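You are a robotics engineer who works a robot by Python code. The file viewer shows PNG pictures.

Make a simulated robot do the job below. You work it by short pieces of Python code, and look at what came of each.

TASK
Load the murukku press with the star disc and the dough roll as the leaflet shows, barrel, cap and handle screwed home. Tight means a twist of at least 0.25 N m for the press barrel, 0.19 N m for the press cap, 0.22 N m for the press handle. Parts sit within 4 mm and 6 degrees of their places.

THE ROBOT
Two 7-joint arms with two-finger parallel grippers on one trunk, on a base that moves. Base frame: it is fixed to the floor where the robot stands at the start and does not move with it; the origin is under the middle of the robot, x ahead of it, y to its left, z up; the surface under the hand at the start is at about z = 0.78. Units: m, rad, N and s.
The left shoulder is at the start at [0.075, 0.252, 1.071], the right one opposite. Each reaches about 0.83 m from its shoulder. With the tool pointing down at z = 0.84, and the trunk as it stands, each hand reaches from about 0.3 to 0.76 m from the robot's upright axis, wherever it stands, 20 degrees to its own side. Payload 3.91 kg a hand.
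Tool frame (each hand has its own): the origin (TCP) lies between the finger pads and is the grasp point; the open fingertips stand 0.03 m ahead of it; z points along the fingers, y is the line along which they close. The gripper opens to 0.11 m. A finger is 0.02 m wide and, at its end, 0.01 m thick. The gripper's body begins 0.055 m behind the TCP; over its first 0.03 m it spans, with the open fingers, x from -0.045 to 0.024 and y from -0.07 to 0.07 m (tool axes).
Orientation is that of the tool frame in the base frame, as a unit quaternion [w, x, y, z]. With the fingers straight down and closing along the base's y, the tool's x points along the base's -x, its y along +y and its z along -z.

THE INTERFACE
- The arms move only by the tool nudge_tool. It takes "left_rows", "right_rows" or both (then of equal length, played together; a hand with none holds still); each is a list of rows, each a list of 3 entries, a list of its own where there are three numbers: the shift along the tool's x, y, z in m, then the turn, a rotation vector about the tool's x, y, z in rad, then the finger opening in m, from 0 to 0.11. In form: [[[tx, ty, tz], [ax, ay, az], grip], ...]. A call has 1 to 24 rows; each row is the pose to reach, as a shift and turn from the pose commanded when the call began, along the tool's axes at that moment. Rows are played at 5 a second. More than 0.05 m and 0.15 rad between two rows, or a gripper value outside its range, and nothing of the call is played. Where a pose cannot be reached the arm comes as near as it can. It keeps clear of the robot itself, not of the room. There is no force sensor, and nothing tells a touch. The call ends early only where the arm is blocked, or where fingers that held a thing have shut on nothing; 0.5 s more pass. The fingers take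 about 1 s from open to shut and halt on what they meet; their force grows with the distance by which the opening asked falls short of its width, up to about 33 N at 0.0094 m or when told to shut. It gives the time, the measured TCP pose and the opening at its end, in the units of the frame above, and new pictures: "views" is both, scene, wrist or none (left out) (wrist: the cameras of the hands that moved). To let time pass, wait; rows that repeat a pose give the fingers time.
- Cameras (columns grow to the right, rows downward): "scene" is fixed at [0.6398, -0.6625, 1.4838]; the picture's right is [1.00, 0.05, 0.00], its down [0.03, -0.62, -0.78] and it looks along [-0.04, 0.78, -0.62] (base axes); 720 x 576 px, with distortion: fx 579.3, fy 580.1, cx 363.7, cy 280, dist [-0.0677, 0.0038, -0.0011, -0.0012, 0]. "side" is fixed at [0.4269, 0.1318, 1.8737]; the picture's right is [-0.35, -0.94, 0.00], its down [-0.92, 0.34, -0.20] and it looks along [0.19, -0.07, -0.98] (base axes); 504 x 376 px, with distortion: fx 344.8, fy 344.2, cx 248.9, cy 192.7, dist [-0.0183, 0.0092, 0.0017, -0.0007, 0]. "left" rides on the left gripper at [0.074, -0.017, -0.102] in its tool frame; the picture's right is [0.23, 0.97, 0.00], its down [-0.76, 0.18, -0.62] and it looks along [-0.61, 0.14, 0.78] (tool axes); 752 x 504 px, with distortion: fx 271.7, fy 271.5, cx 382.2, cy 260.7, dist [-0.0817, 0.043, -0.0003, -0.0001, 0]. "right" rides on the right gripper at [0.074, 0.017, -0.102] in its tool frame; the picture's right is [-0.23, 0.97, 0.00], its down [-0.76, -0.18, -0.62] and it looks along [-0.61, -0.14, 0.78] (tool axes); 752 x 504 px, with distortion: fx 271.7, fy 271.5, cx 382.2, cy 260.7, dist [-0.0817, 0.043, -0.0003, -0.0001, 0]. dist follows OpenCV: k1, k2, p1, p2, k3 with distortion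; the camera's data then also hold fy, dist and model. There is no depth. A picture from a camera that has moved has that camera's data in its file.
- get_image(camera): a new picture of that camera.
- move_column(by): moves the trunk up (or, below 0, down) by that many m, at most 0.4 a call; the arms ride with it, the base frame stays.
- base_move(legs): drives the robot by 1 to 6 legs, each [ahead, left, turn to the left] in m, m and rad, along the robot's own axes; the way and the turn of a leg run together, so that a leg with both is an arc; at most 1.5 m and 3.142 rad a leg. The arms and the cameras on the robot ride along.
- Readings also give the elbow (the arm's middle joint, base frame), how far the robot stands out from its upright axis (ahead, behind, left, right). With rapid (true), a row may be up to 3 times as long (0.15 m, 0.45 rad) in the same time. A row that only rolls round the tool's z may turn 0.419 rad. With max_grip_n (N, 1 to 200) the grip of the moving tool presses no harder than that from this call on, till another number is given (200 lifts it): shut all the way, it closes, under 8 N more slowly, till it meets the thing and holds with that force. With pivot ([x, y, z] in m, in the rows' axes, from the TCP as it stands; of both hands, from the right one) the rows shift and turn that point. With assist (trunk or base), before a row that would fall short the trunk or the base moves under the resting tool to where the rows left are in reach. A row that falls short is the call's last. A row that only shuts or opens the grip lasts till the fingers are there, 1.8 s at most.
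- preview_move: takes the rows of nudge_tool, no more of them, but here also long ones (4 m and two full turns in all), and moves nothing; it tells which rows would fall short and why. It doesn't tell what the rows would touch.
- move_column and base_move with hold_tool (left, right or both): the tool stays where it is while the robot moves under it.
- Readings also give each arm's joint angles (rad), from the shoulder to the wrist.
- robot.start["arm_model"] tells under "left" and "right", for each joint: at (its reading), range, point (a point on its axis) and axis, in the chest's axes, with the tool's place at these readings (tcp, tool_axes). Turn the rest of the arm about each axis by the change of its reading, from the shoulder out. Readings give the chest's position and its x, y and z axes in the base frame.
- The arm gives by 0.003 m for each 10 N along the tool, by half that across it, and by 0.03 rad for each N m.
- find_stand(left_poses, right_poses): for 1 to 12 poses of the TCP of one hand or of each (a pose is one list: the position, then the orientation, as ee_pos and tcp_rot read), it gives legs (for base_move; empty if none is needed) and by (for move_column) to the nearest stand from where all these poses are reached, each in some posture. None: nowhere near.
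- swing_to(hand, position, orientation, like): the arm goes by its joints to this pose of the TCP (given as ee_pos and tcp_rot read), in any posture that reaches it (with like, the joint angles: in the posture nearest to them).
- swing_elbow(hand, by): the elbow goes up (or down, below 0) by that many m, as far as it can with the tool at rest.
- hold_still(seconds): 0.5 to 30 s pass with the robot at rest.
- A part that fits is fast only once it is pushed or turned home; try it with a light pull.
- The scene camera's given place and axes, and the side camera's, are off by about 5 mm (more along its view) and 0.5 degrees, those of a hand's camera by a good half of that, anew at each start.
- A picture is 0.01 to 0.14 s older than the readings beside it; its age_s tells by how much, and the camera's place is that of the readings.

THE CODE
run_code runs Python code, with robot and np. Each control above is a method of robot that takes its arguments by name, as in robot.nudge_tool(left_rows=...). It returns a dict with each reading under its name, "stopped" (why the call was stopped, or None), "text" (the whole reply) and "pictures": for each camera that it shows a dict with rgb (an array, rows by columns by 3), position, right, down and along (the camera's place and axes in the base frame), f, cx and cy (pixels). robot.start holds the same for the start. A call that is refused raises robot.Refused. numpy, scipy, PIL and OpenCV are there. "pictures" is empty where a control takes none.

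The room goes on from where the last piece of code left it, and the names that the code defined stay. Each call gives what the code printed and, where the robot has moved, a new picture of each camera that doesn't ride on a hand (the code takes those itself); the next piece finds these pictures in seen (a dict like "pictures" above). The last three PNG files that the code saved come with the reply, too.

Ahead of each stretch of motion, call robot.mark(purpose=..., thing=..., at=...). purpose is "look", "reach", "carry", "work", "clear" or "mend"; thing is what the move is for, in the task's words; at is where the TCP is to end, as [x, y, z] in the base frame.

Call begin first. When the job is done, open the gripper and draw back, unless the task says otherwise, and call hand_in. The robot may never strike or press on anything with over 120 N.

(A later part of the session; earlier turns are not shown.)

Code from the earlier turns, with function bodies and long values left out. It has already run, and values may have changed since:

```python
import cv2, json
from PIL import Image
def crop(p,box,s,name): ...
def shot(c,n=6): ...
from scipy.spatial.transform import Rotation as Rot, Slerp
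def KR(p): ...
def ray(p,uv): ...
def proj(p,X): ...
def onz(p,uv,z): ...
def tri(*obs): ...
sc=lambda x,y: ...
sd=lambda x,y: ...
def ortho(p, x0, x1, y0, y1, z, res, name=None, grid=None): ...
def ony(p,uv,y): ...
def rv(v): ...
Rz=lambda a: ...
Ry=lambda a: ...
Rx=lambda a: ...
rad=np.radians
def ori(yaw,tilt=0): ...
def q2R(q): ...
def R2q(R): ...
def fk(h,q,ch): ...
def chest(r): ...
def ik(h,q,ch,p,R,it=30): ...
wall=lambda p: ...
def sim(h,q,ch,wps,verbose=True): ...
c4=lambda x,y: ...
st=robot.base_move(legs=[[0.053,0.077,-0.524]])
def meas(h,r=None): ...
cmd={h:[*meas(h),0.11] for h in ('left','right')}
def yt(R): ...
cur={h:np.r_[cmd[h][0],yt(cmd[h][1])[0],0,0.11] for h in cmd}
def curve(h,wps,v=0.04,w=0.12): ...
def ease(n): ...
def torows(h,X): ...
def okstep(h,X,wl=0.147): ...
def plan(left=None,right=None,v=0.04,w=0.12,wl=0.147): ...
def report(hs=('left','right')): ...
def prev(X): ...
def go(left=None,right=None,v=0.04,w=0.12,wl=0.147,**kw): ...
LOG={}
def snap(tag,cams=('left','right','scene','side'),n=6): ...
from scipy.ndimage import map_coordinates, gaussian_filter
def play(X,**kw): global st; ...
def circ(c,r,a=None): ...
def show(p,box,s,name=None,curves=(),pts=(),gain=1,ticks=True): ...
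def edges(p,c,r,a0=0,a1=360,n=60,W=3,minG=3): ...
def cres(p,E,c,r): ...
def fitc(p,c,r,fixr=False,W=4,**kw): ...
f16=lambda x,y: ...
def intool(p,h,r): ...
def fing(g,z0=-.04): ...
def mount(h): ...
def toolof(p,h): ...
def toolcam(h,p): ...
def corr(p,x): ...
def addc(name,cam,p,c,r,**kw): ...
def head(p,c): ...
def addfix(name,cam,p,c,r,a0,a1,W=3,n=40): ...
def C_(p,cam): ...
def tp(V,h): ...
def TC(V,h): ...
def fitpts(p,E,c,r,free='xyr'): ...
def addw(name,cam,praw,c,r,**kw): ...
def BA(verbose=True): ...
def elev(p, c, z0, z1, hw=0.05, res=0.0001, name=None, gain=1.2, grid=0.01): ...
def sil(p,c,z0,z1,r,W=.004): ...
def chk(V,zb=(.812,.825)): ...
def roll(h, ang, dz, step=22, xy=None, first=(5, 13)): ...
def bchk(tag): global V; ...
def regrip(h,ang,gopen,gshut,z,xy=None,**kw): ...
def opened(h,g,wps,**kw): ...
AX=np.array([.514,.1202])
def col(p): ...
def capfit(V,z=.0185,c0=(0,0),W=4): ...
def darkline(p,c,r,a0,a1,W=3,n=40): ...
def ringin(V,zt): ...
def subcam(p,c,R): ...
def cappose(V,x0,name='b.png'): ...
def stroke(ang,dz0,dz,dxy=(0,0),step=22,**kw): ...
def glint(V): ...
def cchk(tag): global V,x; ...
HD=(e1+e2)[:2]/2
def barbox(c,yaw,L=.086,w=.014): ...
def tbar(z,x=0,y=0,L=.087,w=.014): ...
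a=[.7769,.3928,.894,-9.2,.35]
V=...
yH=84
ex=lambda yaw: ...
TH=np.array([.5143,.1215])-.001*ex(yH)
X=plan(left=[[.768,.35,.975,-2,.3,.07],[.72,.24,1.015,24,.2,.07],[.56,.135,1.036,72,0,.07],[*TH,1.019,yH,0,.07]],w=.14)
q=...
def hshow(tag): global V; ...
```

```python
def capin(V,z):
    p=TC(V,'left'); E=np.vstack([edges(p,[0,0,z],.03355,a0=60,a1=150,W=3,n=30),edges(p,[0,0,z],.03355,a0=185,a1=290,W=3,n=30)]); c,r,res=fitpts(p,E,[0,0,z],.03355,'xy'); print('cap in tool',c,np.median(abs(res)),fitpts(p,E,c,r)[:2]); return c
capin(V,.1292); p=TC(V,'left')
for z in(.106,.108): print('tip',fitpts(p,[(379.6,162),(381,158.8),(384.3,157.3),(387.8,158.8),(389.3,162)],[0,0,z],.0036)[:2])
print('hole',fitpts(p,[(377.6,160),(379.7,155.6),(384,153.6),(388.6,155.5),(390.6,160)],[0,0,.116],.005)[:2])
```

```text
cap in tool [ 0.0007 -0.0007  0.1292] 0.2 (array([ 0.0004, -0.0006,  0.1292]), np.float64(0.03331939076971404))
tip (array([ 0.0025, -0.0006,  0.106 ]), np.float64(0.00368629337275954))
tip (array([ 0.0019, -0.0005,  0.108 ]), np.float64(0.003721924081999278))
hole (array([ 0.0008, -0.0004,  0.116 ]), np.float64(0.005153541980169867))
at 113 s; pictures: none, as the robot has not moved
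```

```python
TH=TH+[.0001,.0010]
go(left=[[*TH,1.014,yH,0,.07],[*TH,1.008,yH,0,.07]],v=.006)
t=hshow('h6'); capin(V,(t[2]+st['left_ee_pos'][2])/2-.887);
```

```text
t 114.2 stopped None
left [0.5147 0.1248 1.0076] dp [ 0.0002  0.0013 -0.0004] dR [-0.004   0.0045 -0.    ] gap 0.0889 q [0.447, 2.382, 0.307, 2.363, 2.278, -1.114, 2.81] elb [0.4302, 0.4012, 1.317] wall 0.190
left tool by camera [0.5132 0.125  1.0076] minus cmd [-0.0013  0.0015 -0.0004] dR [-0.0031  0.0016 -0.0019]
right tool by camera [0.4986 0.1094 0.8009] minus cmd [0.0006 0.0001 0.0024] dR [-0.0001  0.0019 -0.0038]
cap in tool [ 0.0028 -0.0001  0.1206] 0.1 (array([ 0.0027, -0.    ,  0.1206]), np.float64(0.03344624863346953))
at 114 s; pictures: scene, side, b.png, a.png
```

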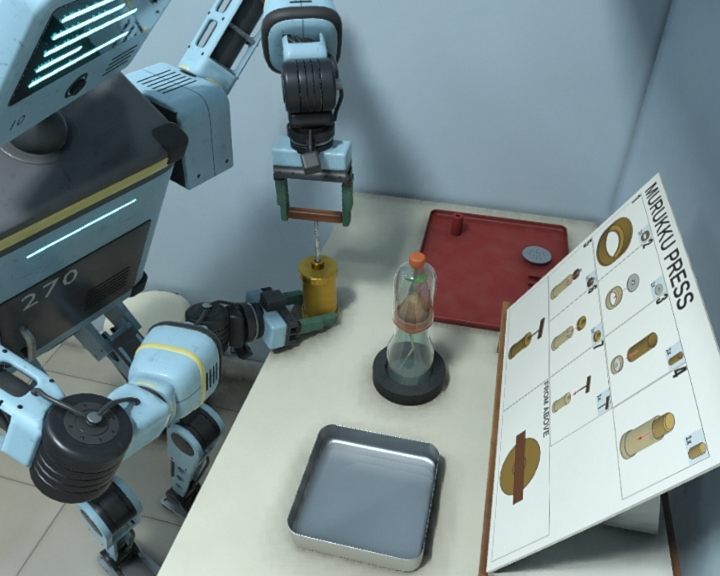

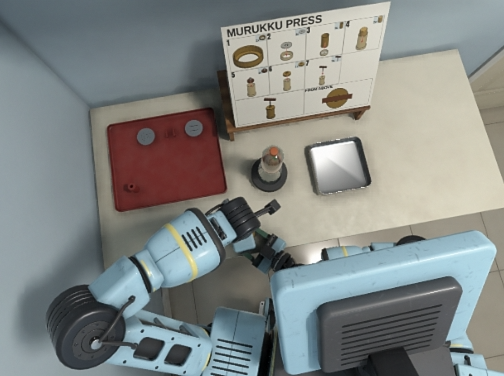

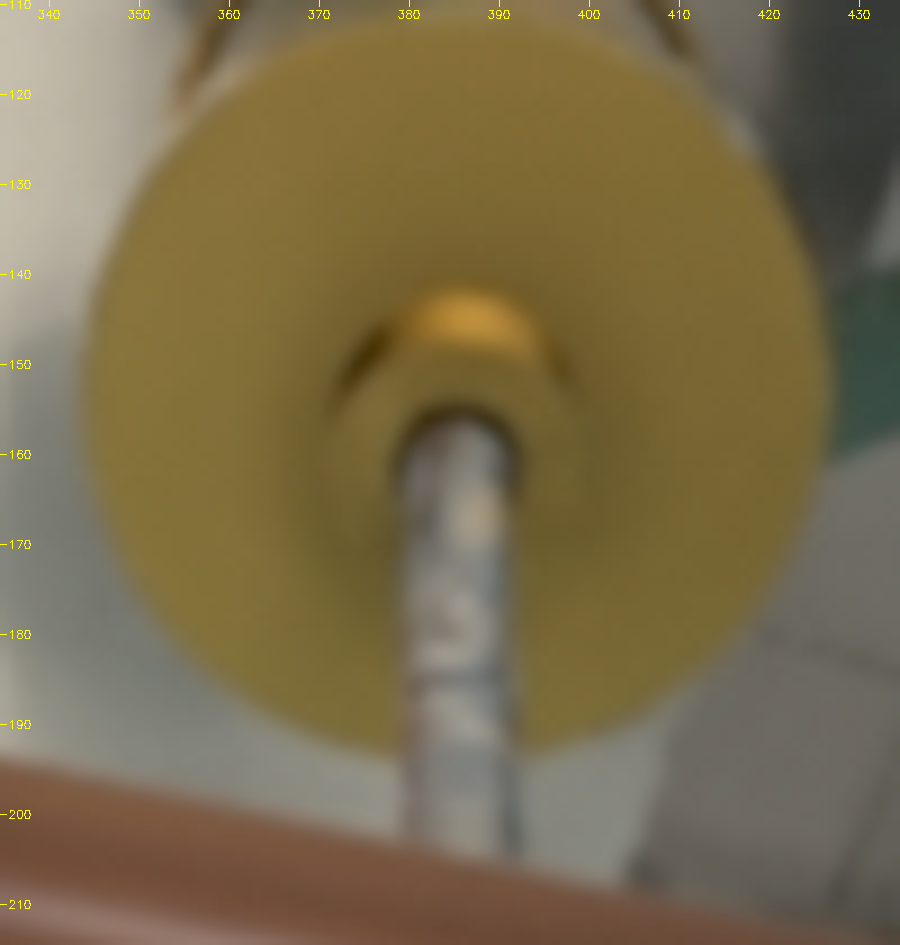

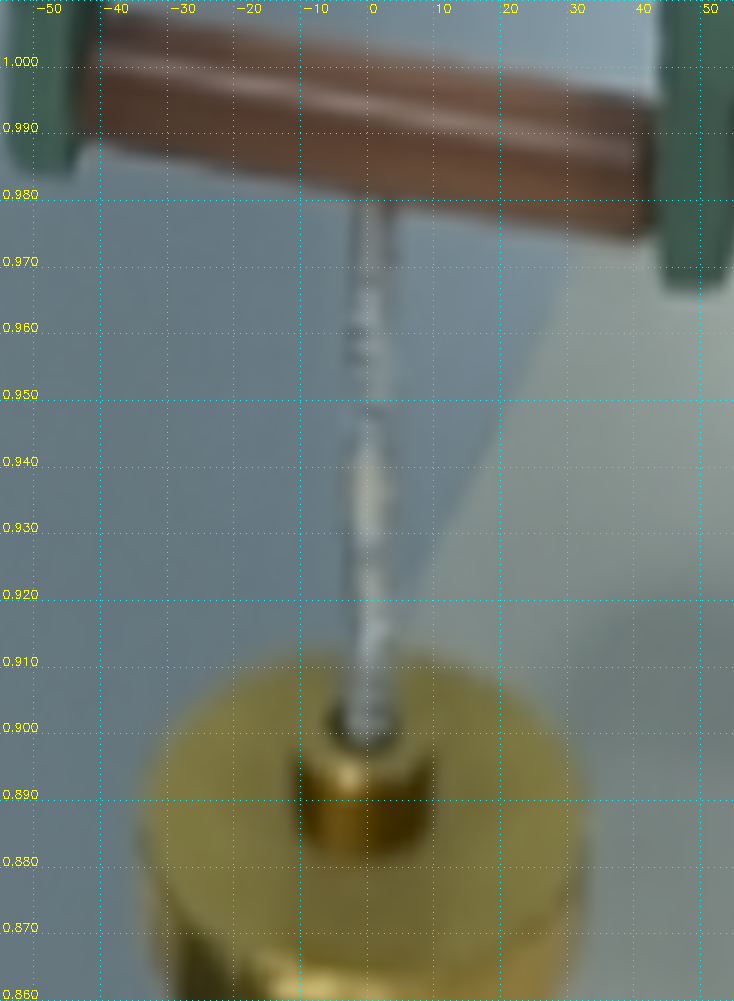

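```python
TH=TH+[-.0004,-.0013]
play({'left':np.array([[*(TH+[.0002,.0005]),1.0065,yH,0,.07],[*TH,1.004,yH,0,.07],[*TH,1.0015,yH,0,.07]])})
t=hshow('h7'); capin(V,(t[2]+st['left_ee_pos'][2])/2-.887);
```

```text
t 114.9 stopped None
left [0.5142 0.1222 1.0055] dp [0.0001 0.     0.004 ] dR [ 0.0028 -0.0001 -0.0028] gap 0.0889 q [0.435, 2.395, 0.314, 2.365, 2.276, -1.105, 2.819] elb [0.4276, 0.3931, 1.316] wall 0.198
left tool by camera [0.5127 0.1233 1.0045] minus cmd [-0.0014  0.0011  0.003 ] dR [ 0.0021 -0.0011 -0.0029]
right tool by camera [0.4969 0.1105 0.801 ] minus cmd [-0.001   0.0013  0.0025] dR [ 0.0011 -0.     -0.0028]
cap in tool [ 0.0018 -0.0003  0.118 ] 0.25 (array([ 0.0013, -0.0002,  0.118 ]), np.float64(0.0332032124016175))
at 115 s; pictures: scene, side, b.png, a.png
```

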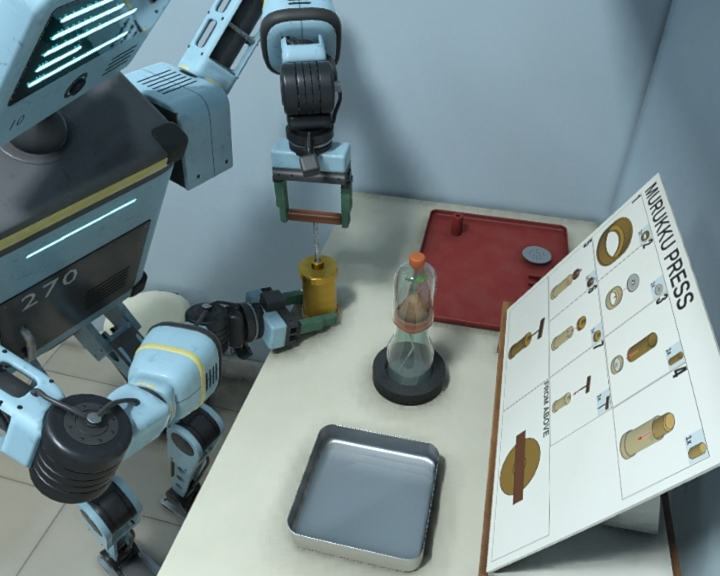

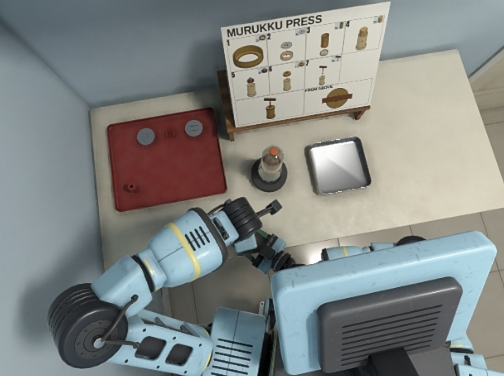

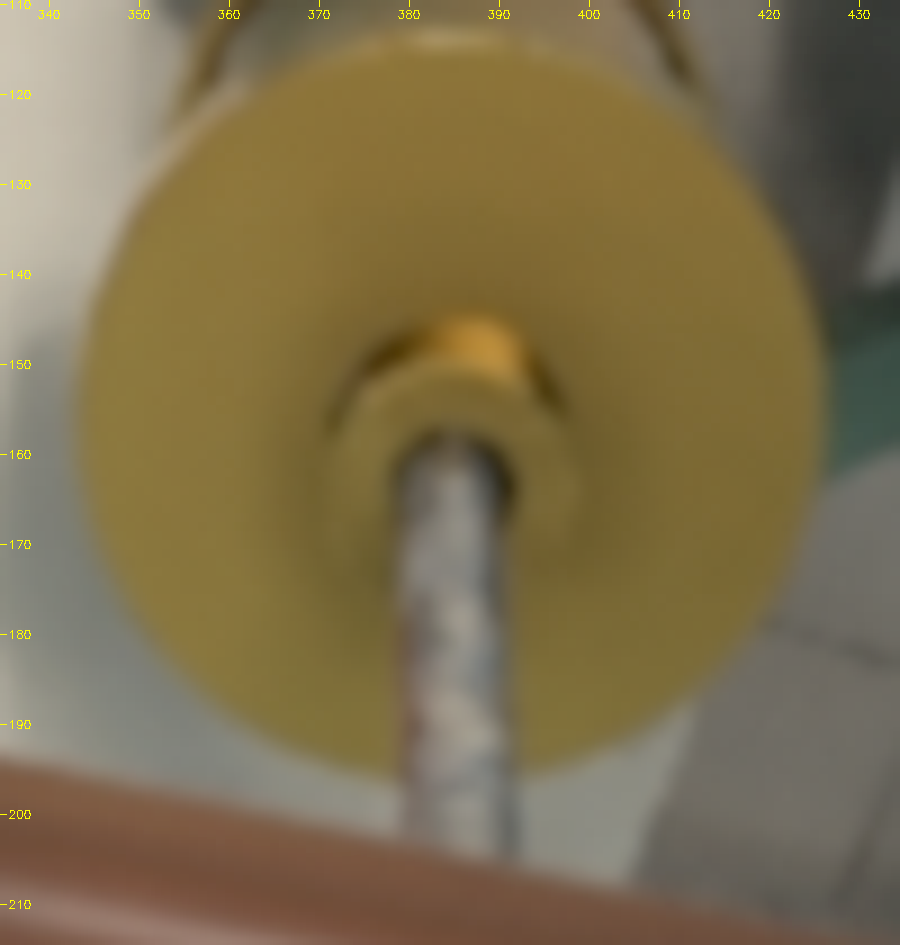

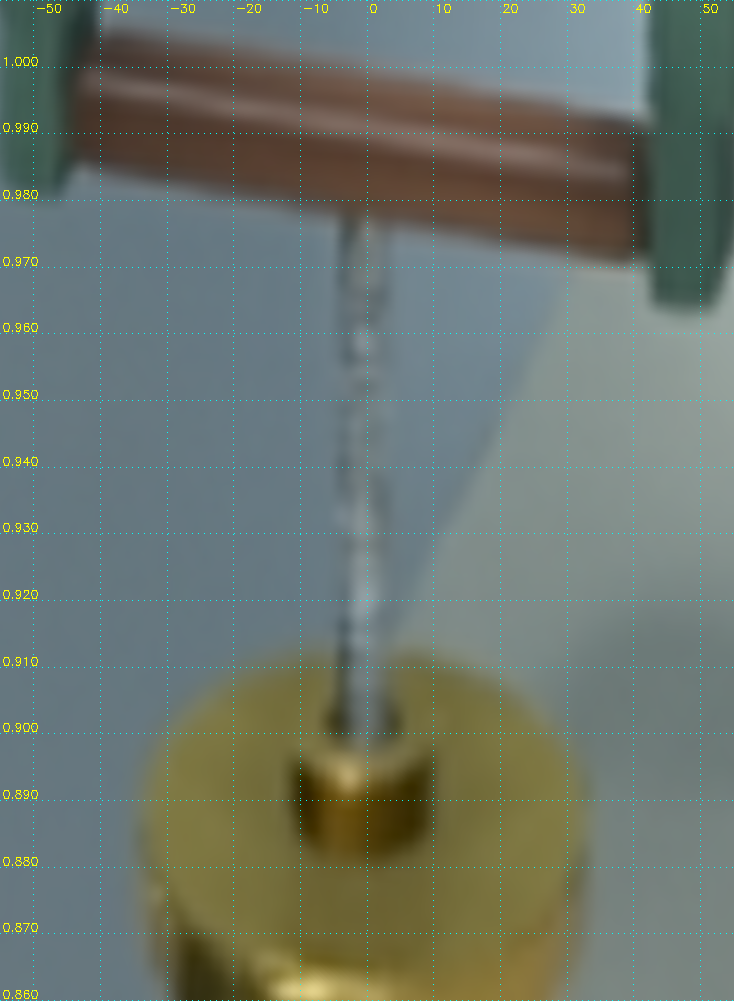

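```python
robot.mark(purpose='work',thing='press handle',at=[.514,.1212,.985])
AH=TH+.001*ex(yH); print(AH)
def hstroke(ang,dz,off=.001,dz0=0,step=22,first=(4,8,14),**kw):
    X=roll('left',ang,dz,step=step,first=first); A=X['left']
    A[0,2]-=dz0/2; A[1:,2]-=dz0
    for a in A: a[:2]=AH-off*ex(a[3])
    play(X,**kw)
def hchk(tag):
    global V
    V=snap(tag); t,R=tp(V,'left'); tp(V,'right'); z=(t[2]+st['left_ee_pos'][2])/2; print('z',round(z,4),'lag',round(z-cur['left'][2],4),'yaw',cur['left'][3],'right q',st['right_joint angles']); capin(V,z-.887)
    show(TC(V,'left'),(270,100,510,290),4,'b.png',tbar(.012,L=.09),gain=1.3)
    elev(C_(V['scene'],'scene'),AX,.86,1.01,.065,.0002,'a.png'); return z
hstroke(158,.0012); hchk('h8');
```

```text
[0.514  0.1212]
t 117.2 stopped None
left [0.5141 0.1197 1.0038] dp [-0.0002 -0.0005  0.0035] dR [ 0.0004 -0.0028  0.0001] gap 0.0889 q [0.127, 2.077, 0.747, 2.367, 2.073, -1.421, 0.302] elb [0.4922, 0.4273, 1.2255] wall 0.153
left tool by camera [0.515  0.1209 1.0045] minus cmd [0.0007 0.0006 0.0042] dR [-0.0019 -0.0021  0.001 ]
right tool by camera [0.4969 0.1106 0.8011] minus cmd [-0.001   0.0013  0.0026] dR [ 0.0002  0.0007 -0.0035]
z 1.0042 lag 0.0039 yaw -74.0 right q [1.691, -0.126, -1.972, 1.747, -0.421, -0.843, 1.698]
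cap in tool [ 0.0009 -0.0003  0.1172] 0.1 (array([ 0.0008, -0.0003,  0.1172]), np.float64(0.03346812987701917))
at 117 s; pictures: scene, side, b.png, a.png
```

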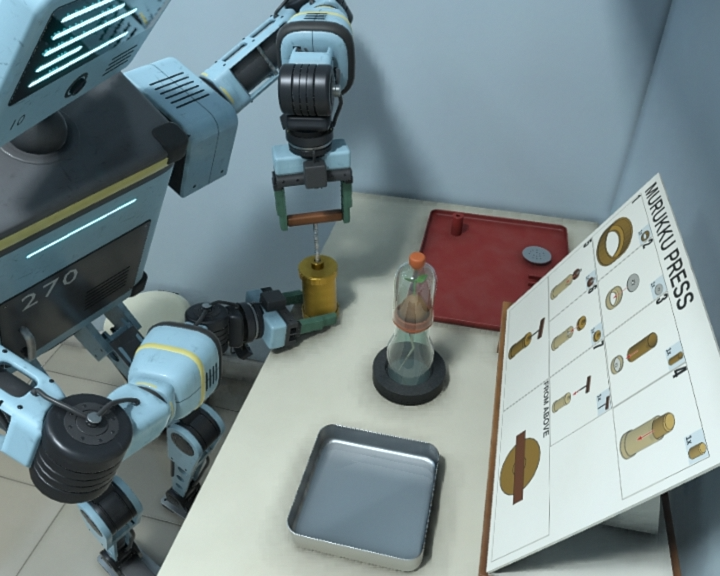

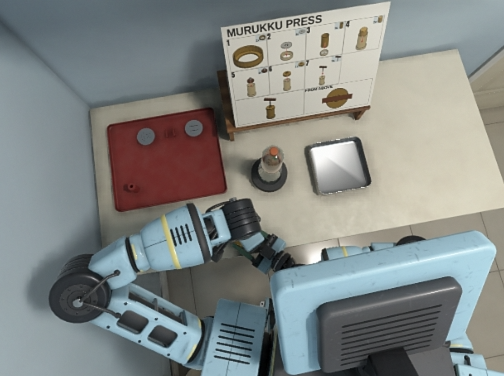

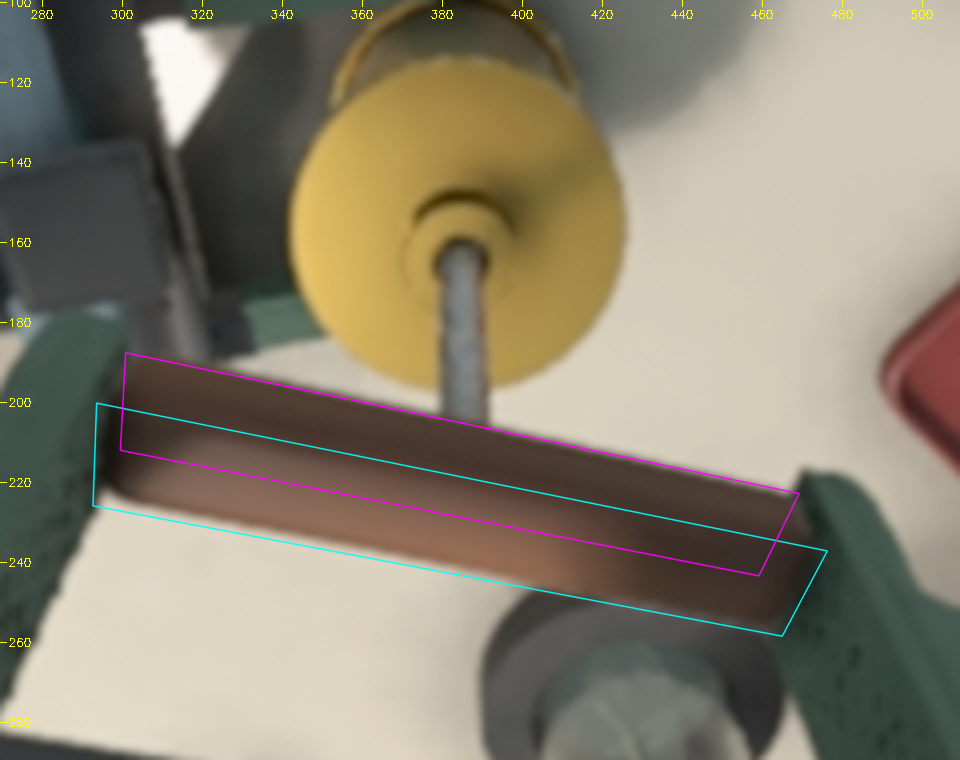

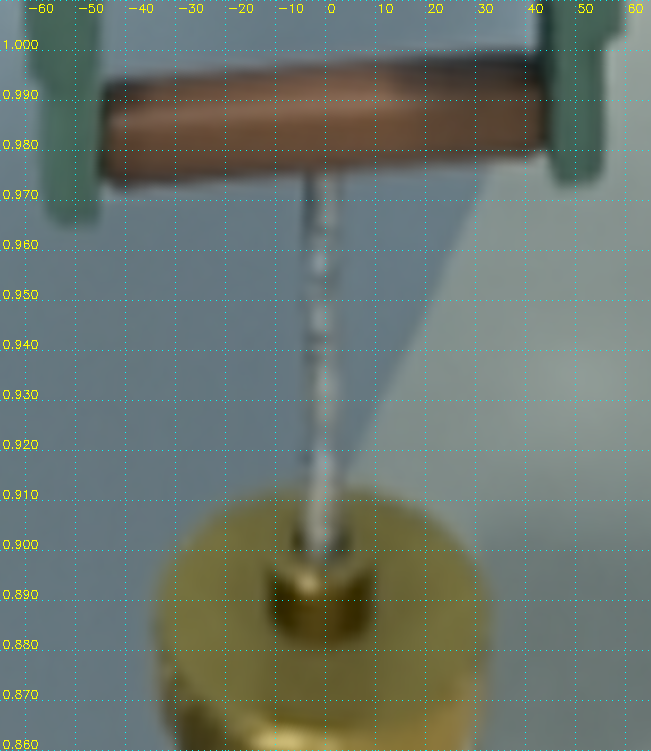

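```python
def barz(V):
    _,raw,s,u=elev(C_(V['scene'],'scene'),AX,.94,.985,.014); m=(abs(s+.001)>.007)&(abs(s+.001)<.012); g=np.gradient(gaussian_filter(raw[:,m].mean(1)[:,2],5)); return round(.985-g.argmax()*.0001,4)
print(barz(LOG['h7']),barz(LOG['h8']))
hstroke(186,.0012); hchk('h9'); print(barz(V)); print(st["left joints allow a turn about the tool's z of"])
```

```text
0.9764 0.9752
t 119.9 stopped None
left [0.5138 0.1214 1.002 ] dp [-0.     -0.0008  0.0029] dR [ 0.0002 -0.0028 -0.0004] gap 0.0889 q [-0.154, 1.972, 1.075, 2.372, 2.011, -1.571, -2.869] elb [0.5158, 0.4286, 1.1779] wall 0.148
left tool by camera [0.5123 0.1234 1.0012] minus cmd [-0.0015  0.0012  0.0021] dR [-0.0002 -0.0019 -0.0009]
right tool by camera [0.4979 0.1103 0.8017] minus cmd [-0.      0.001   0.0032] dR [-0.0031  0.0031 -0.0036]
z 1.0016 lag 0.0025 yaw -260.0 right q [1.696, -0.127, -1.972, 1.749, -0.41, -0.845, 1.693]
cap in tool [ 0.0011 -0.0001  0.1146] 0.3 (array([ 0.0007, -0.0001,  0.1146]), np.float64(0.033229837958981455))
0.9735
[0.175, -6.283]
at 120 s; pictures: scene, side, b.png, a.png
```

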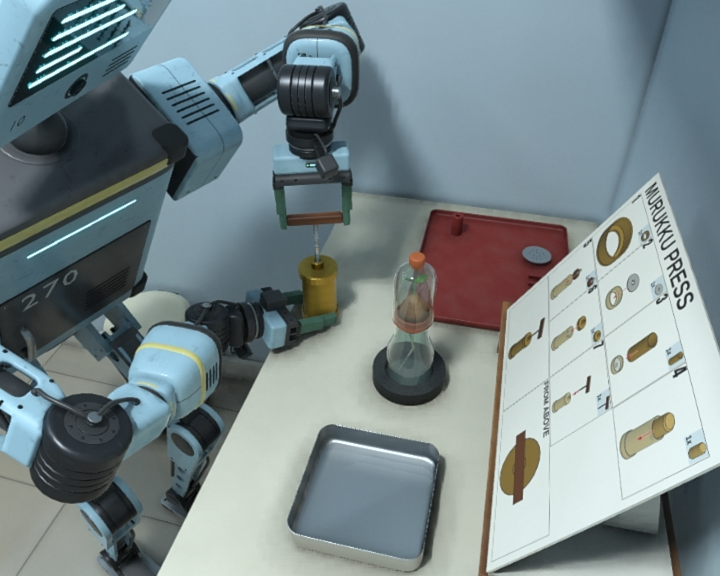

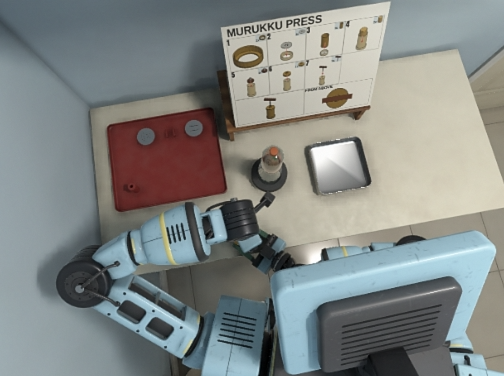

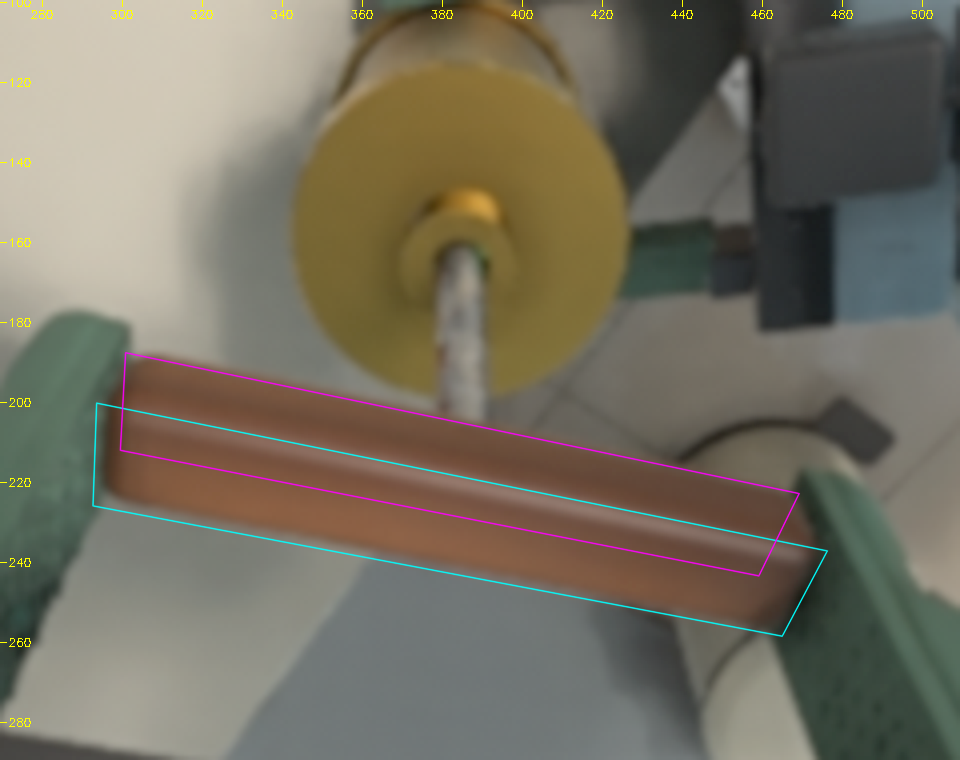

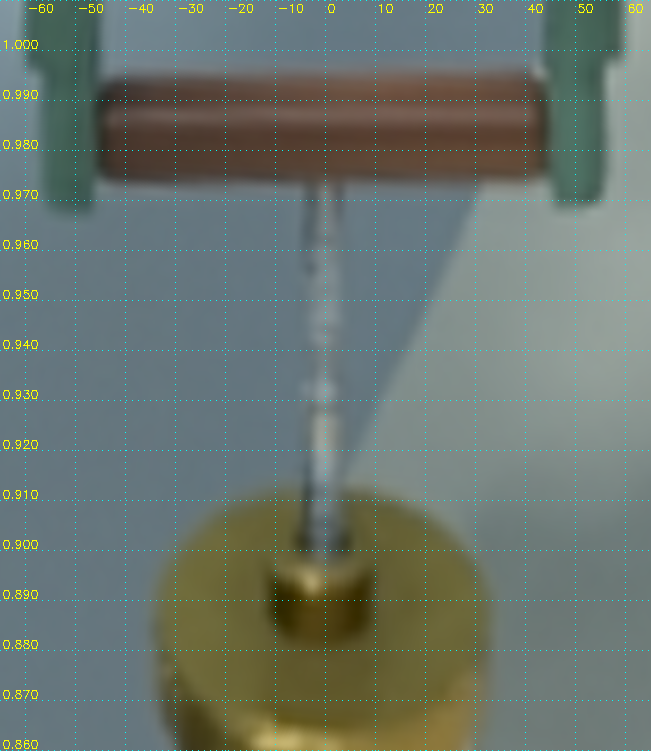

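```python
def twist():
    d={c:robot.get_image(camera=c)['pictures'][c] for c in('left','right')}; o={}
    for h in d:
        t,R=toolof(d[h],h); o[h]=Rot.from_matrix(R@cmd[h][1].T).as_rotvec()[2]
        if h=='left': z=(t[2]+st['left_ee_pos'][2])/2
    print('   twist L %.4f R %.4f z %.4f lag %.4f'%(o['left'],o['right']+.004,z,z-cur['left'][2])); return o['left'],o['right']+.004,z
def hregrip(z,**kw):
    h='left'; sv=cur[h].copy(); a=sv.copy(); a[2]=z; a[5]=.102; a[:2]=AH
    cur[h]=a; R_=roll(h,-180,0,step=22,first=(8,))[h]; cur[h]=sv
    b=R_[-1].copy(); b[5]=.07; a0=sv.copy(); a0[5]=.102
    X={h:np.vstack([a0,R_,R_[-1],b])}
    if kw: X['right']=np.tile(cur['right'],(len(X[h]),1))
    play(X,**kw)
total=344
hregrip(1.0015,max_grip_n=24); hchk('h10')
```

```text
t 123.4 stopped None
left [0.5131 0.1214 1.0013] dp [-0.0009  0.0002 -0.0002] dR [-0.0018  0.0041 -0.0004] gap 0.089 q [0.11, 2.063, 0.759, 2.368, 2.065, -1.428, 0.199] elb [0.4954, 0.4271, 1.2236] wall 0.153
right [0.4978 0.1103 0.8007] dp [-0.0001  0.001   0.0022] dR [-0.0011  0.004  -0.0044] gap 0.066 q [1.693, -0.126, -1.974, 1.747, -0.414, -0.843, 1.695] elb [0.2889, -0.2829, 0.9258] wall 0.888
left tool by camera [0.5145 0.1197 1.0004] minus cmd [ 0.0005 -0.0015 -0.0011] dR [-0.0001  0.0023 -0.0003]
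right tool by camera [0.498  0.1103 0.8017] minus cmd [0.0001 0.001  0.0032] dR [-0.0028  0.0028 -0.0036]
z 1.0009 lag -0.0006 yaw -80.0 right q [1.693, -0.126, -1.974, 1.747, -0.414, -0.843, 1.695]
cap in tool [ 0.0007 -0.0001  0.1139] 0.2 (array([ 0.0005, -0.0001,  0.1139]), np.float64(0.03336473749958131))
at 123 s; pictures: scene, side, b.png, a.png
```

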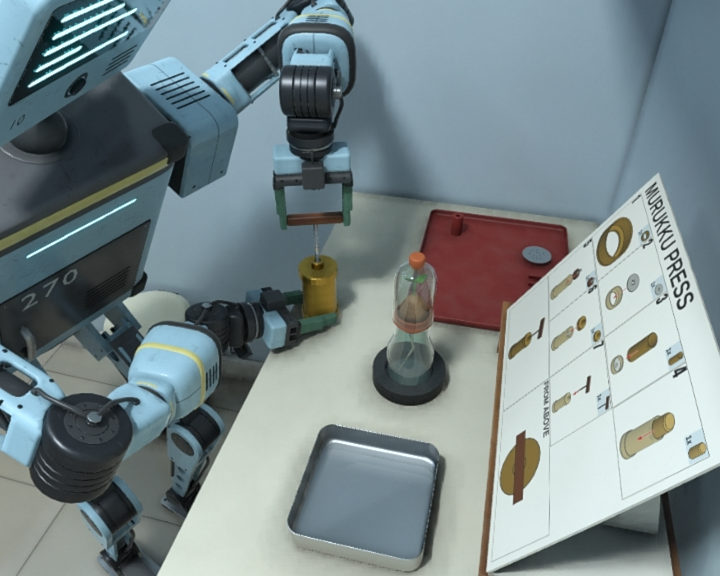

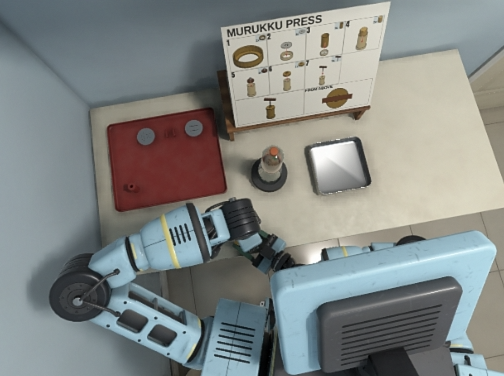

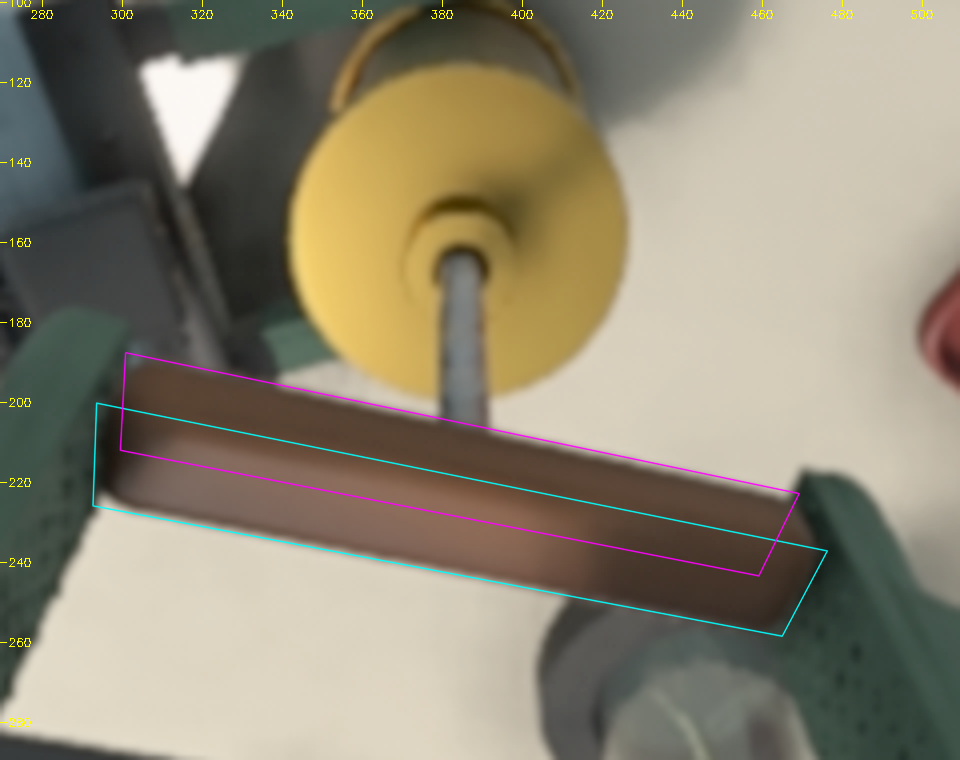

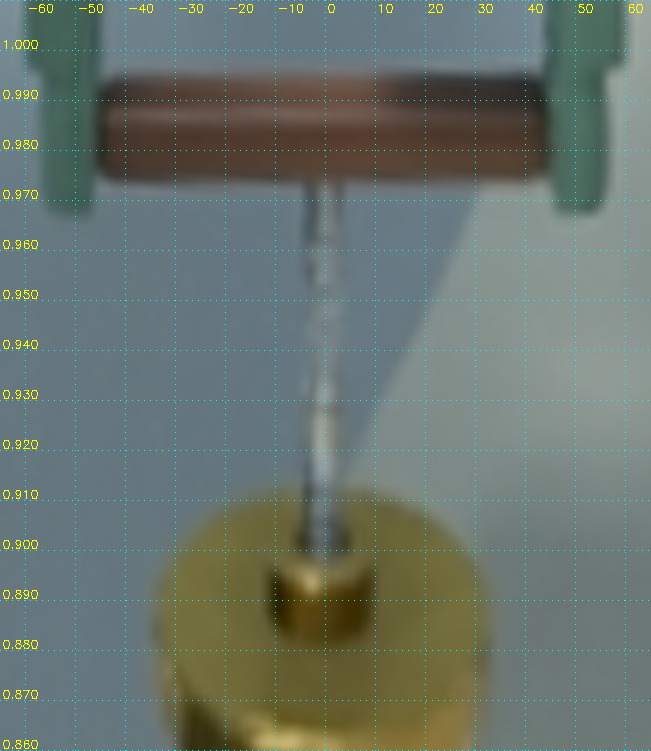

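```python
ps=C_(V['scene'],'scene'); pd=C_(V['side'],'side')
A_=tri((ps,(658.5,173.5)),(pd,(220.7,26.7))); B_=tri((ps,(506.5,308)),(pd,(235.7,127.2))); D_=tri((ps,(488,573)),(pd,(369,105))); print(A_,B_,D_)
u=D_[0]-B_[0]; v=A_[0]-B_[0]; u/=np.linalg.norm(u); v-=u*(u@v); v/=np.linalg.norm(v)
ims=[]
for q in(ps,pd):
    Sx,Tt=np.meshgrid(np.arange(.07,.18,.0002),np.arange(.13,0,-.0002)); W=B_[0]+Sx.reshape(-1,1)*u+Tt.reshape(-1,1)*v
    uv=proj(q,W).astype(np.float32).reshape(*Sx.shape,2); ims.append(cv2.remap(q['rgb'],uv[...,0],uv[...,1],cv2.INTER_CUBIC))
Image.fromarray(np.hstack(ims)).save('a.png')
prev(roll('left',-180,0))
```

```text
(array([0.9733, 0.0013, 1.1439]), [0.0005, 0.0005]) (array([0.8218, 0.0289, 0.8878]), [0.0002, 0.0002]) (array([ 0.7501, -0.3851,  0.8808]), [0.0006, 0.0006])
10 rows: every row is in reach
at 123 s; pictures: scene, side, a.png
```

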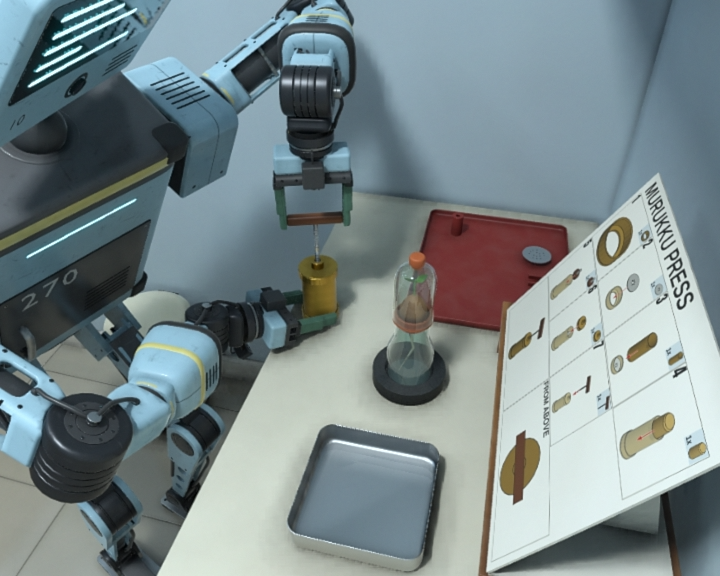

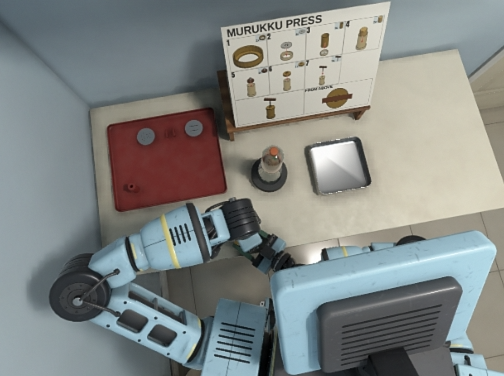

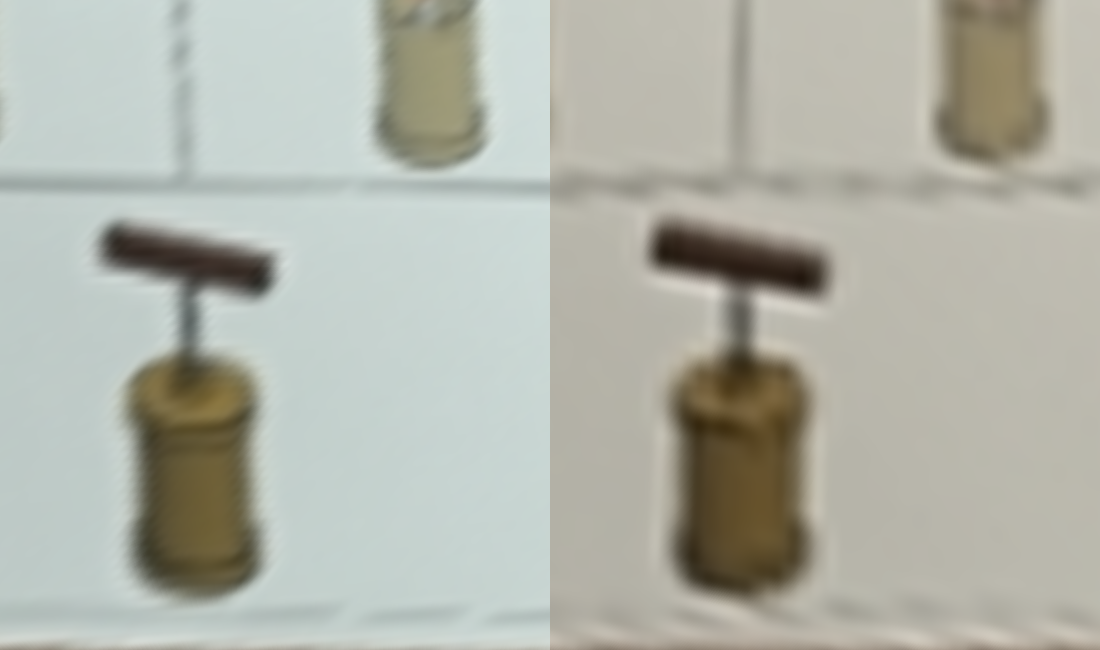

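```python
hstroke(180,.0022,off=.0004,dz0=.0015); total+=180; l,r,z=twist()
def hregrip(z,ang=360):
    h='left'; sv=cur[h].copy(); a=sv.copy(); a[2]=z; a[5]=.102; a[:2]=AH
    cur[h]=a; R_=roll(h,-ang,0,step=23,first=(8,))[h]; cur[h]=sv
    b=R_[-1].copy(); b[5]=.07; a0=sv.copy(); a0[5]=.102
    X={h:np.vstack([a0,R_,R_[-1],b])}
    t=robot.preview_move(left_rows=torows(h,X[h]))['text']; print(t)
    if 'every row' in t: play(X)
if r>-.006 and not st['stopped']:
    hregrip(z+.0003)
hchk('h11'); print(barz(V))
```

```text
t 125.9 stopped None
left [0.5128 0.1212 1.0004] dp [-0.0011 -0.0004  0.0026] dR [ 0.0002 -0.0028 -0.0004] gap 0.0889 q [-0.154, 1.97, 1.066, 2.375, 2.004, -1.564, -2.873] elb [0.5178, 0.4316, 1.1805] wall 0.144
   twist L -0.0035 R -0.0002 z 0.9997 lag 0.0019
every row is in reach
t 131.0 stopped None
left [0.5137 0.1204 1.    ] dp [-0.0003 -0.0008  0.    ] dR [-0.0031  0.0026 -0.0032] gap 0.089 q [0.456, 2.496, 0.232, 2.372, 2.346, -0.998, 3.016] elb [0.4159, 0.3724, 1.3379] wall 0.220
left tool by camera [0.5115 0.1213 0.9999] minus cmd [-0.0025  0.0001 -0.0001] dR [-0.0044  0.005  -0.0036]
right tool by camera [0.498  0.1102 0.8016] minus cmd [0.0001 0.001  0.0031] dR [-0.0027  0.0026 -0.0036]
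z 0.9999 lag -0.0001 yaw 100.0 right q [1.693, -0.126, -1.974, 1.747, -0.415, -0.843, 1.695]
cap in tool [-0.001  -0.0006  0.1129] 0.2 (array([-0.0012, -0.0006,  0.1129]), np.float64(0.033336614382606225))
0.9714
at 131 s; pictures: scene, side, b.png, a.png
```

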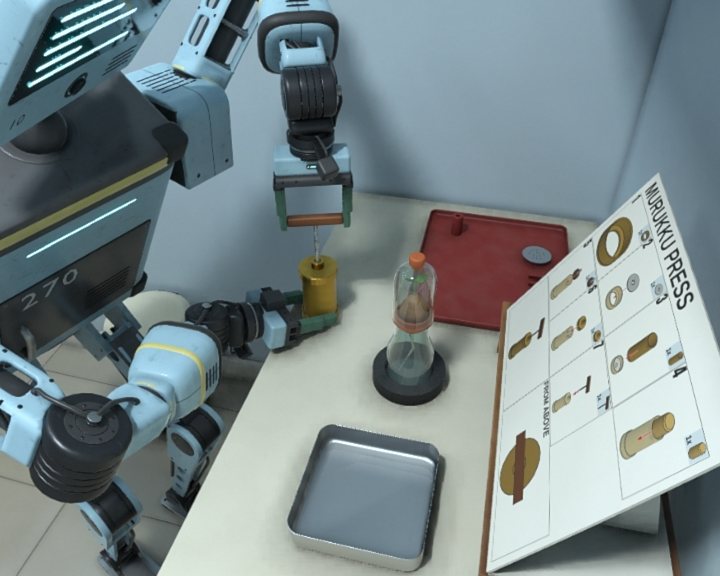

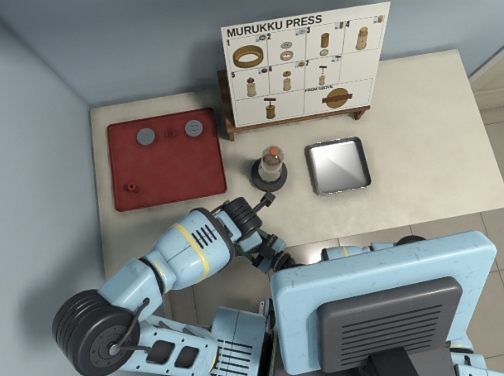

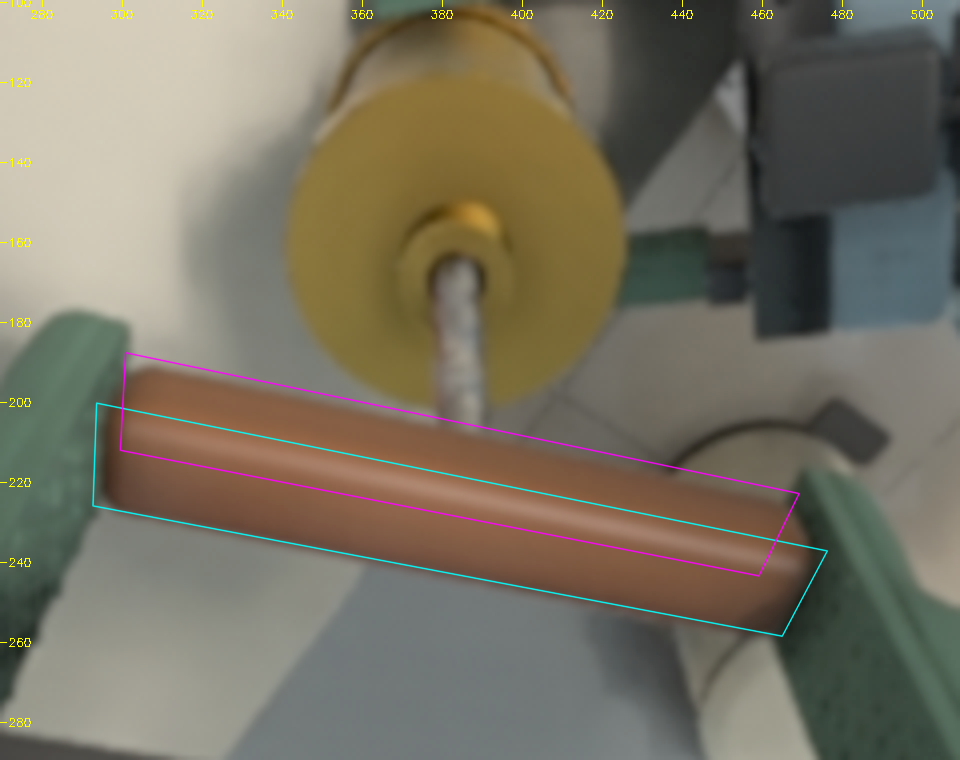

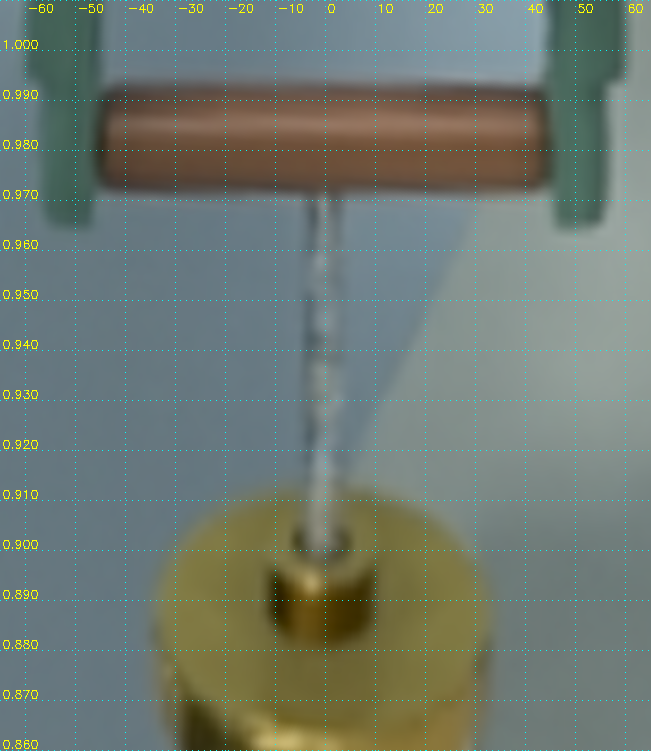

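```python
AH=np.array([.5142,.1214])
hstroke(365,.004,off=-.0003,dz0=.0015); total+=365; l,r,z=twist(); V=snap('h12',('scene',)); print(barz(V))
if r>-.006 and not st['stopped']:
    hregrip(z+.0003); 
    if cur['left'][3]>0 and .087<st['left_finger_gap']<.0905:
        hstroke(360,.004,off=0,dz0=.0015); total+=360; l,r,z=twist()
hchk('h13'); print(barz(V),total)
```

```text
t 135.2 stopped None
left [0.5138 0.1208 0.995 ] dp [-0.0004 -0.0003  0.0005] dR [-0.0016  0.0042 -0.0066] gap 0.089 q [-0.166, 1.967, 1.063, 2.377, 1.995, -1.555, -2.964] elb [0.5157, 0.4332, 1.1781] wall 0.143
   twist L -0.0066 R -0.0002 z 0.9953 lag 0.0008
0.9673
every row is in reach
t 140.2 stopped None
left [0.5139 0.1225 0.9971] dp [-0.0003  0.0011  0.0015] dR [-0.0029  0.0027 -0.001 ] gap 0.089 q [0.424, 2.405, 0.295, 2.377, 2.264, -1.066, 3.016] elb [0.4336, 0.3932, 1.3195] wall 0.197
t 144.4 stopped None
left [0.5133 0.1211 0.9925] dp [-0.0009 -0.0003  0.0024] dR [0.0014 0.0015 0.0005] gap 0.089 q [-0.18, 1.97, 1.07, 2.382, 1.984, -1.555, -2.948] elb [0.5182, 0.4291, 1.1743] wall 0.147
   twist L 0.0022 R -0.0008 z 0.9925 lag 0.0024
left tool by camera [0.511  0.1218 0.9925] minus cmd [-0.0032  0.0004  0.0024] dR [0.0011 0.0015 0.0022]
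right tool by camera [0.4979 0.1102 0.8018] minus cmd [-0.      0.0009  0.0033] dR [-0.0019  0.0038 -0.0048]
z 0.9925 lag 0.0024 yaw -265.0 right q [1.695, -0.126, -1.972, 1.749, -0.412, -0.845, 1.695]
cap in tool [ 0.0008 -0.0003  0.1055] 0.25 (array([ 0.0006, -0.0003,  0.1055]), np.float64(0.03338586785007648))
0.9631 1249
at 144 s; pictures: scene, side, b.png, a.png
```

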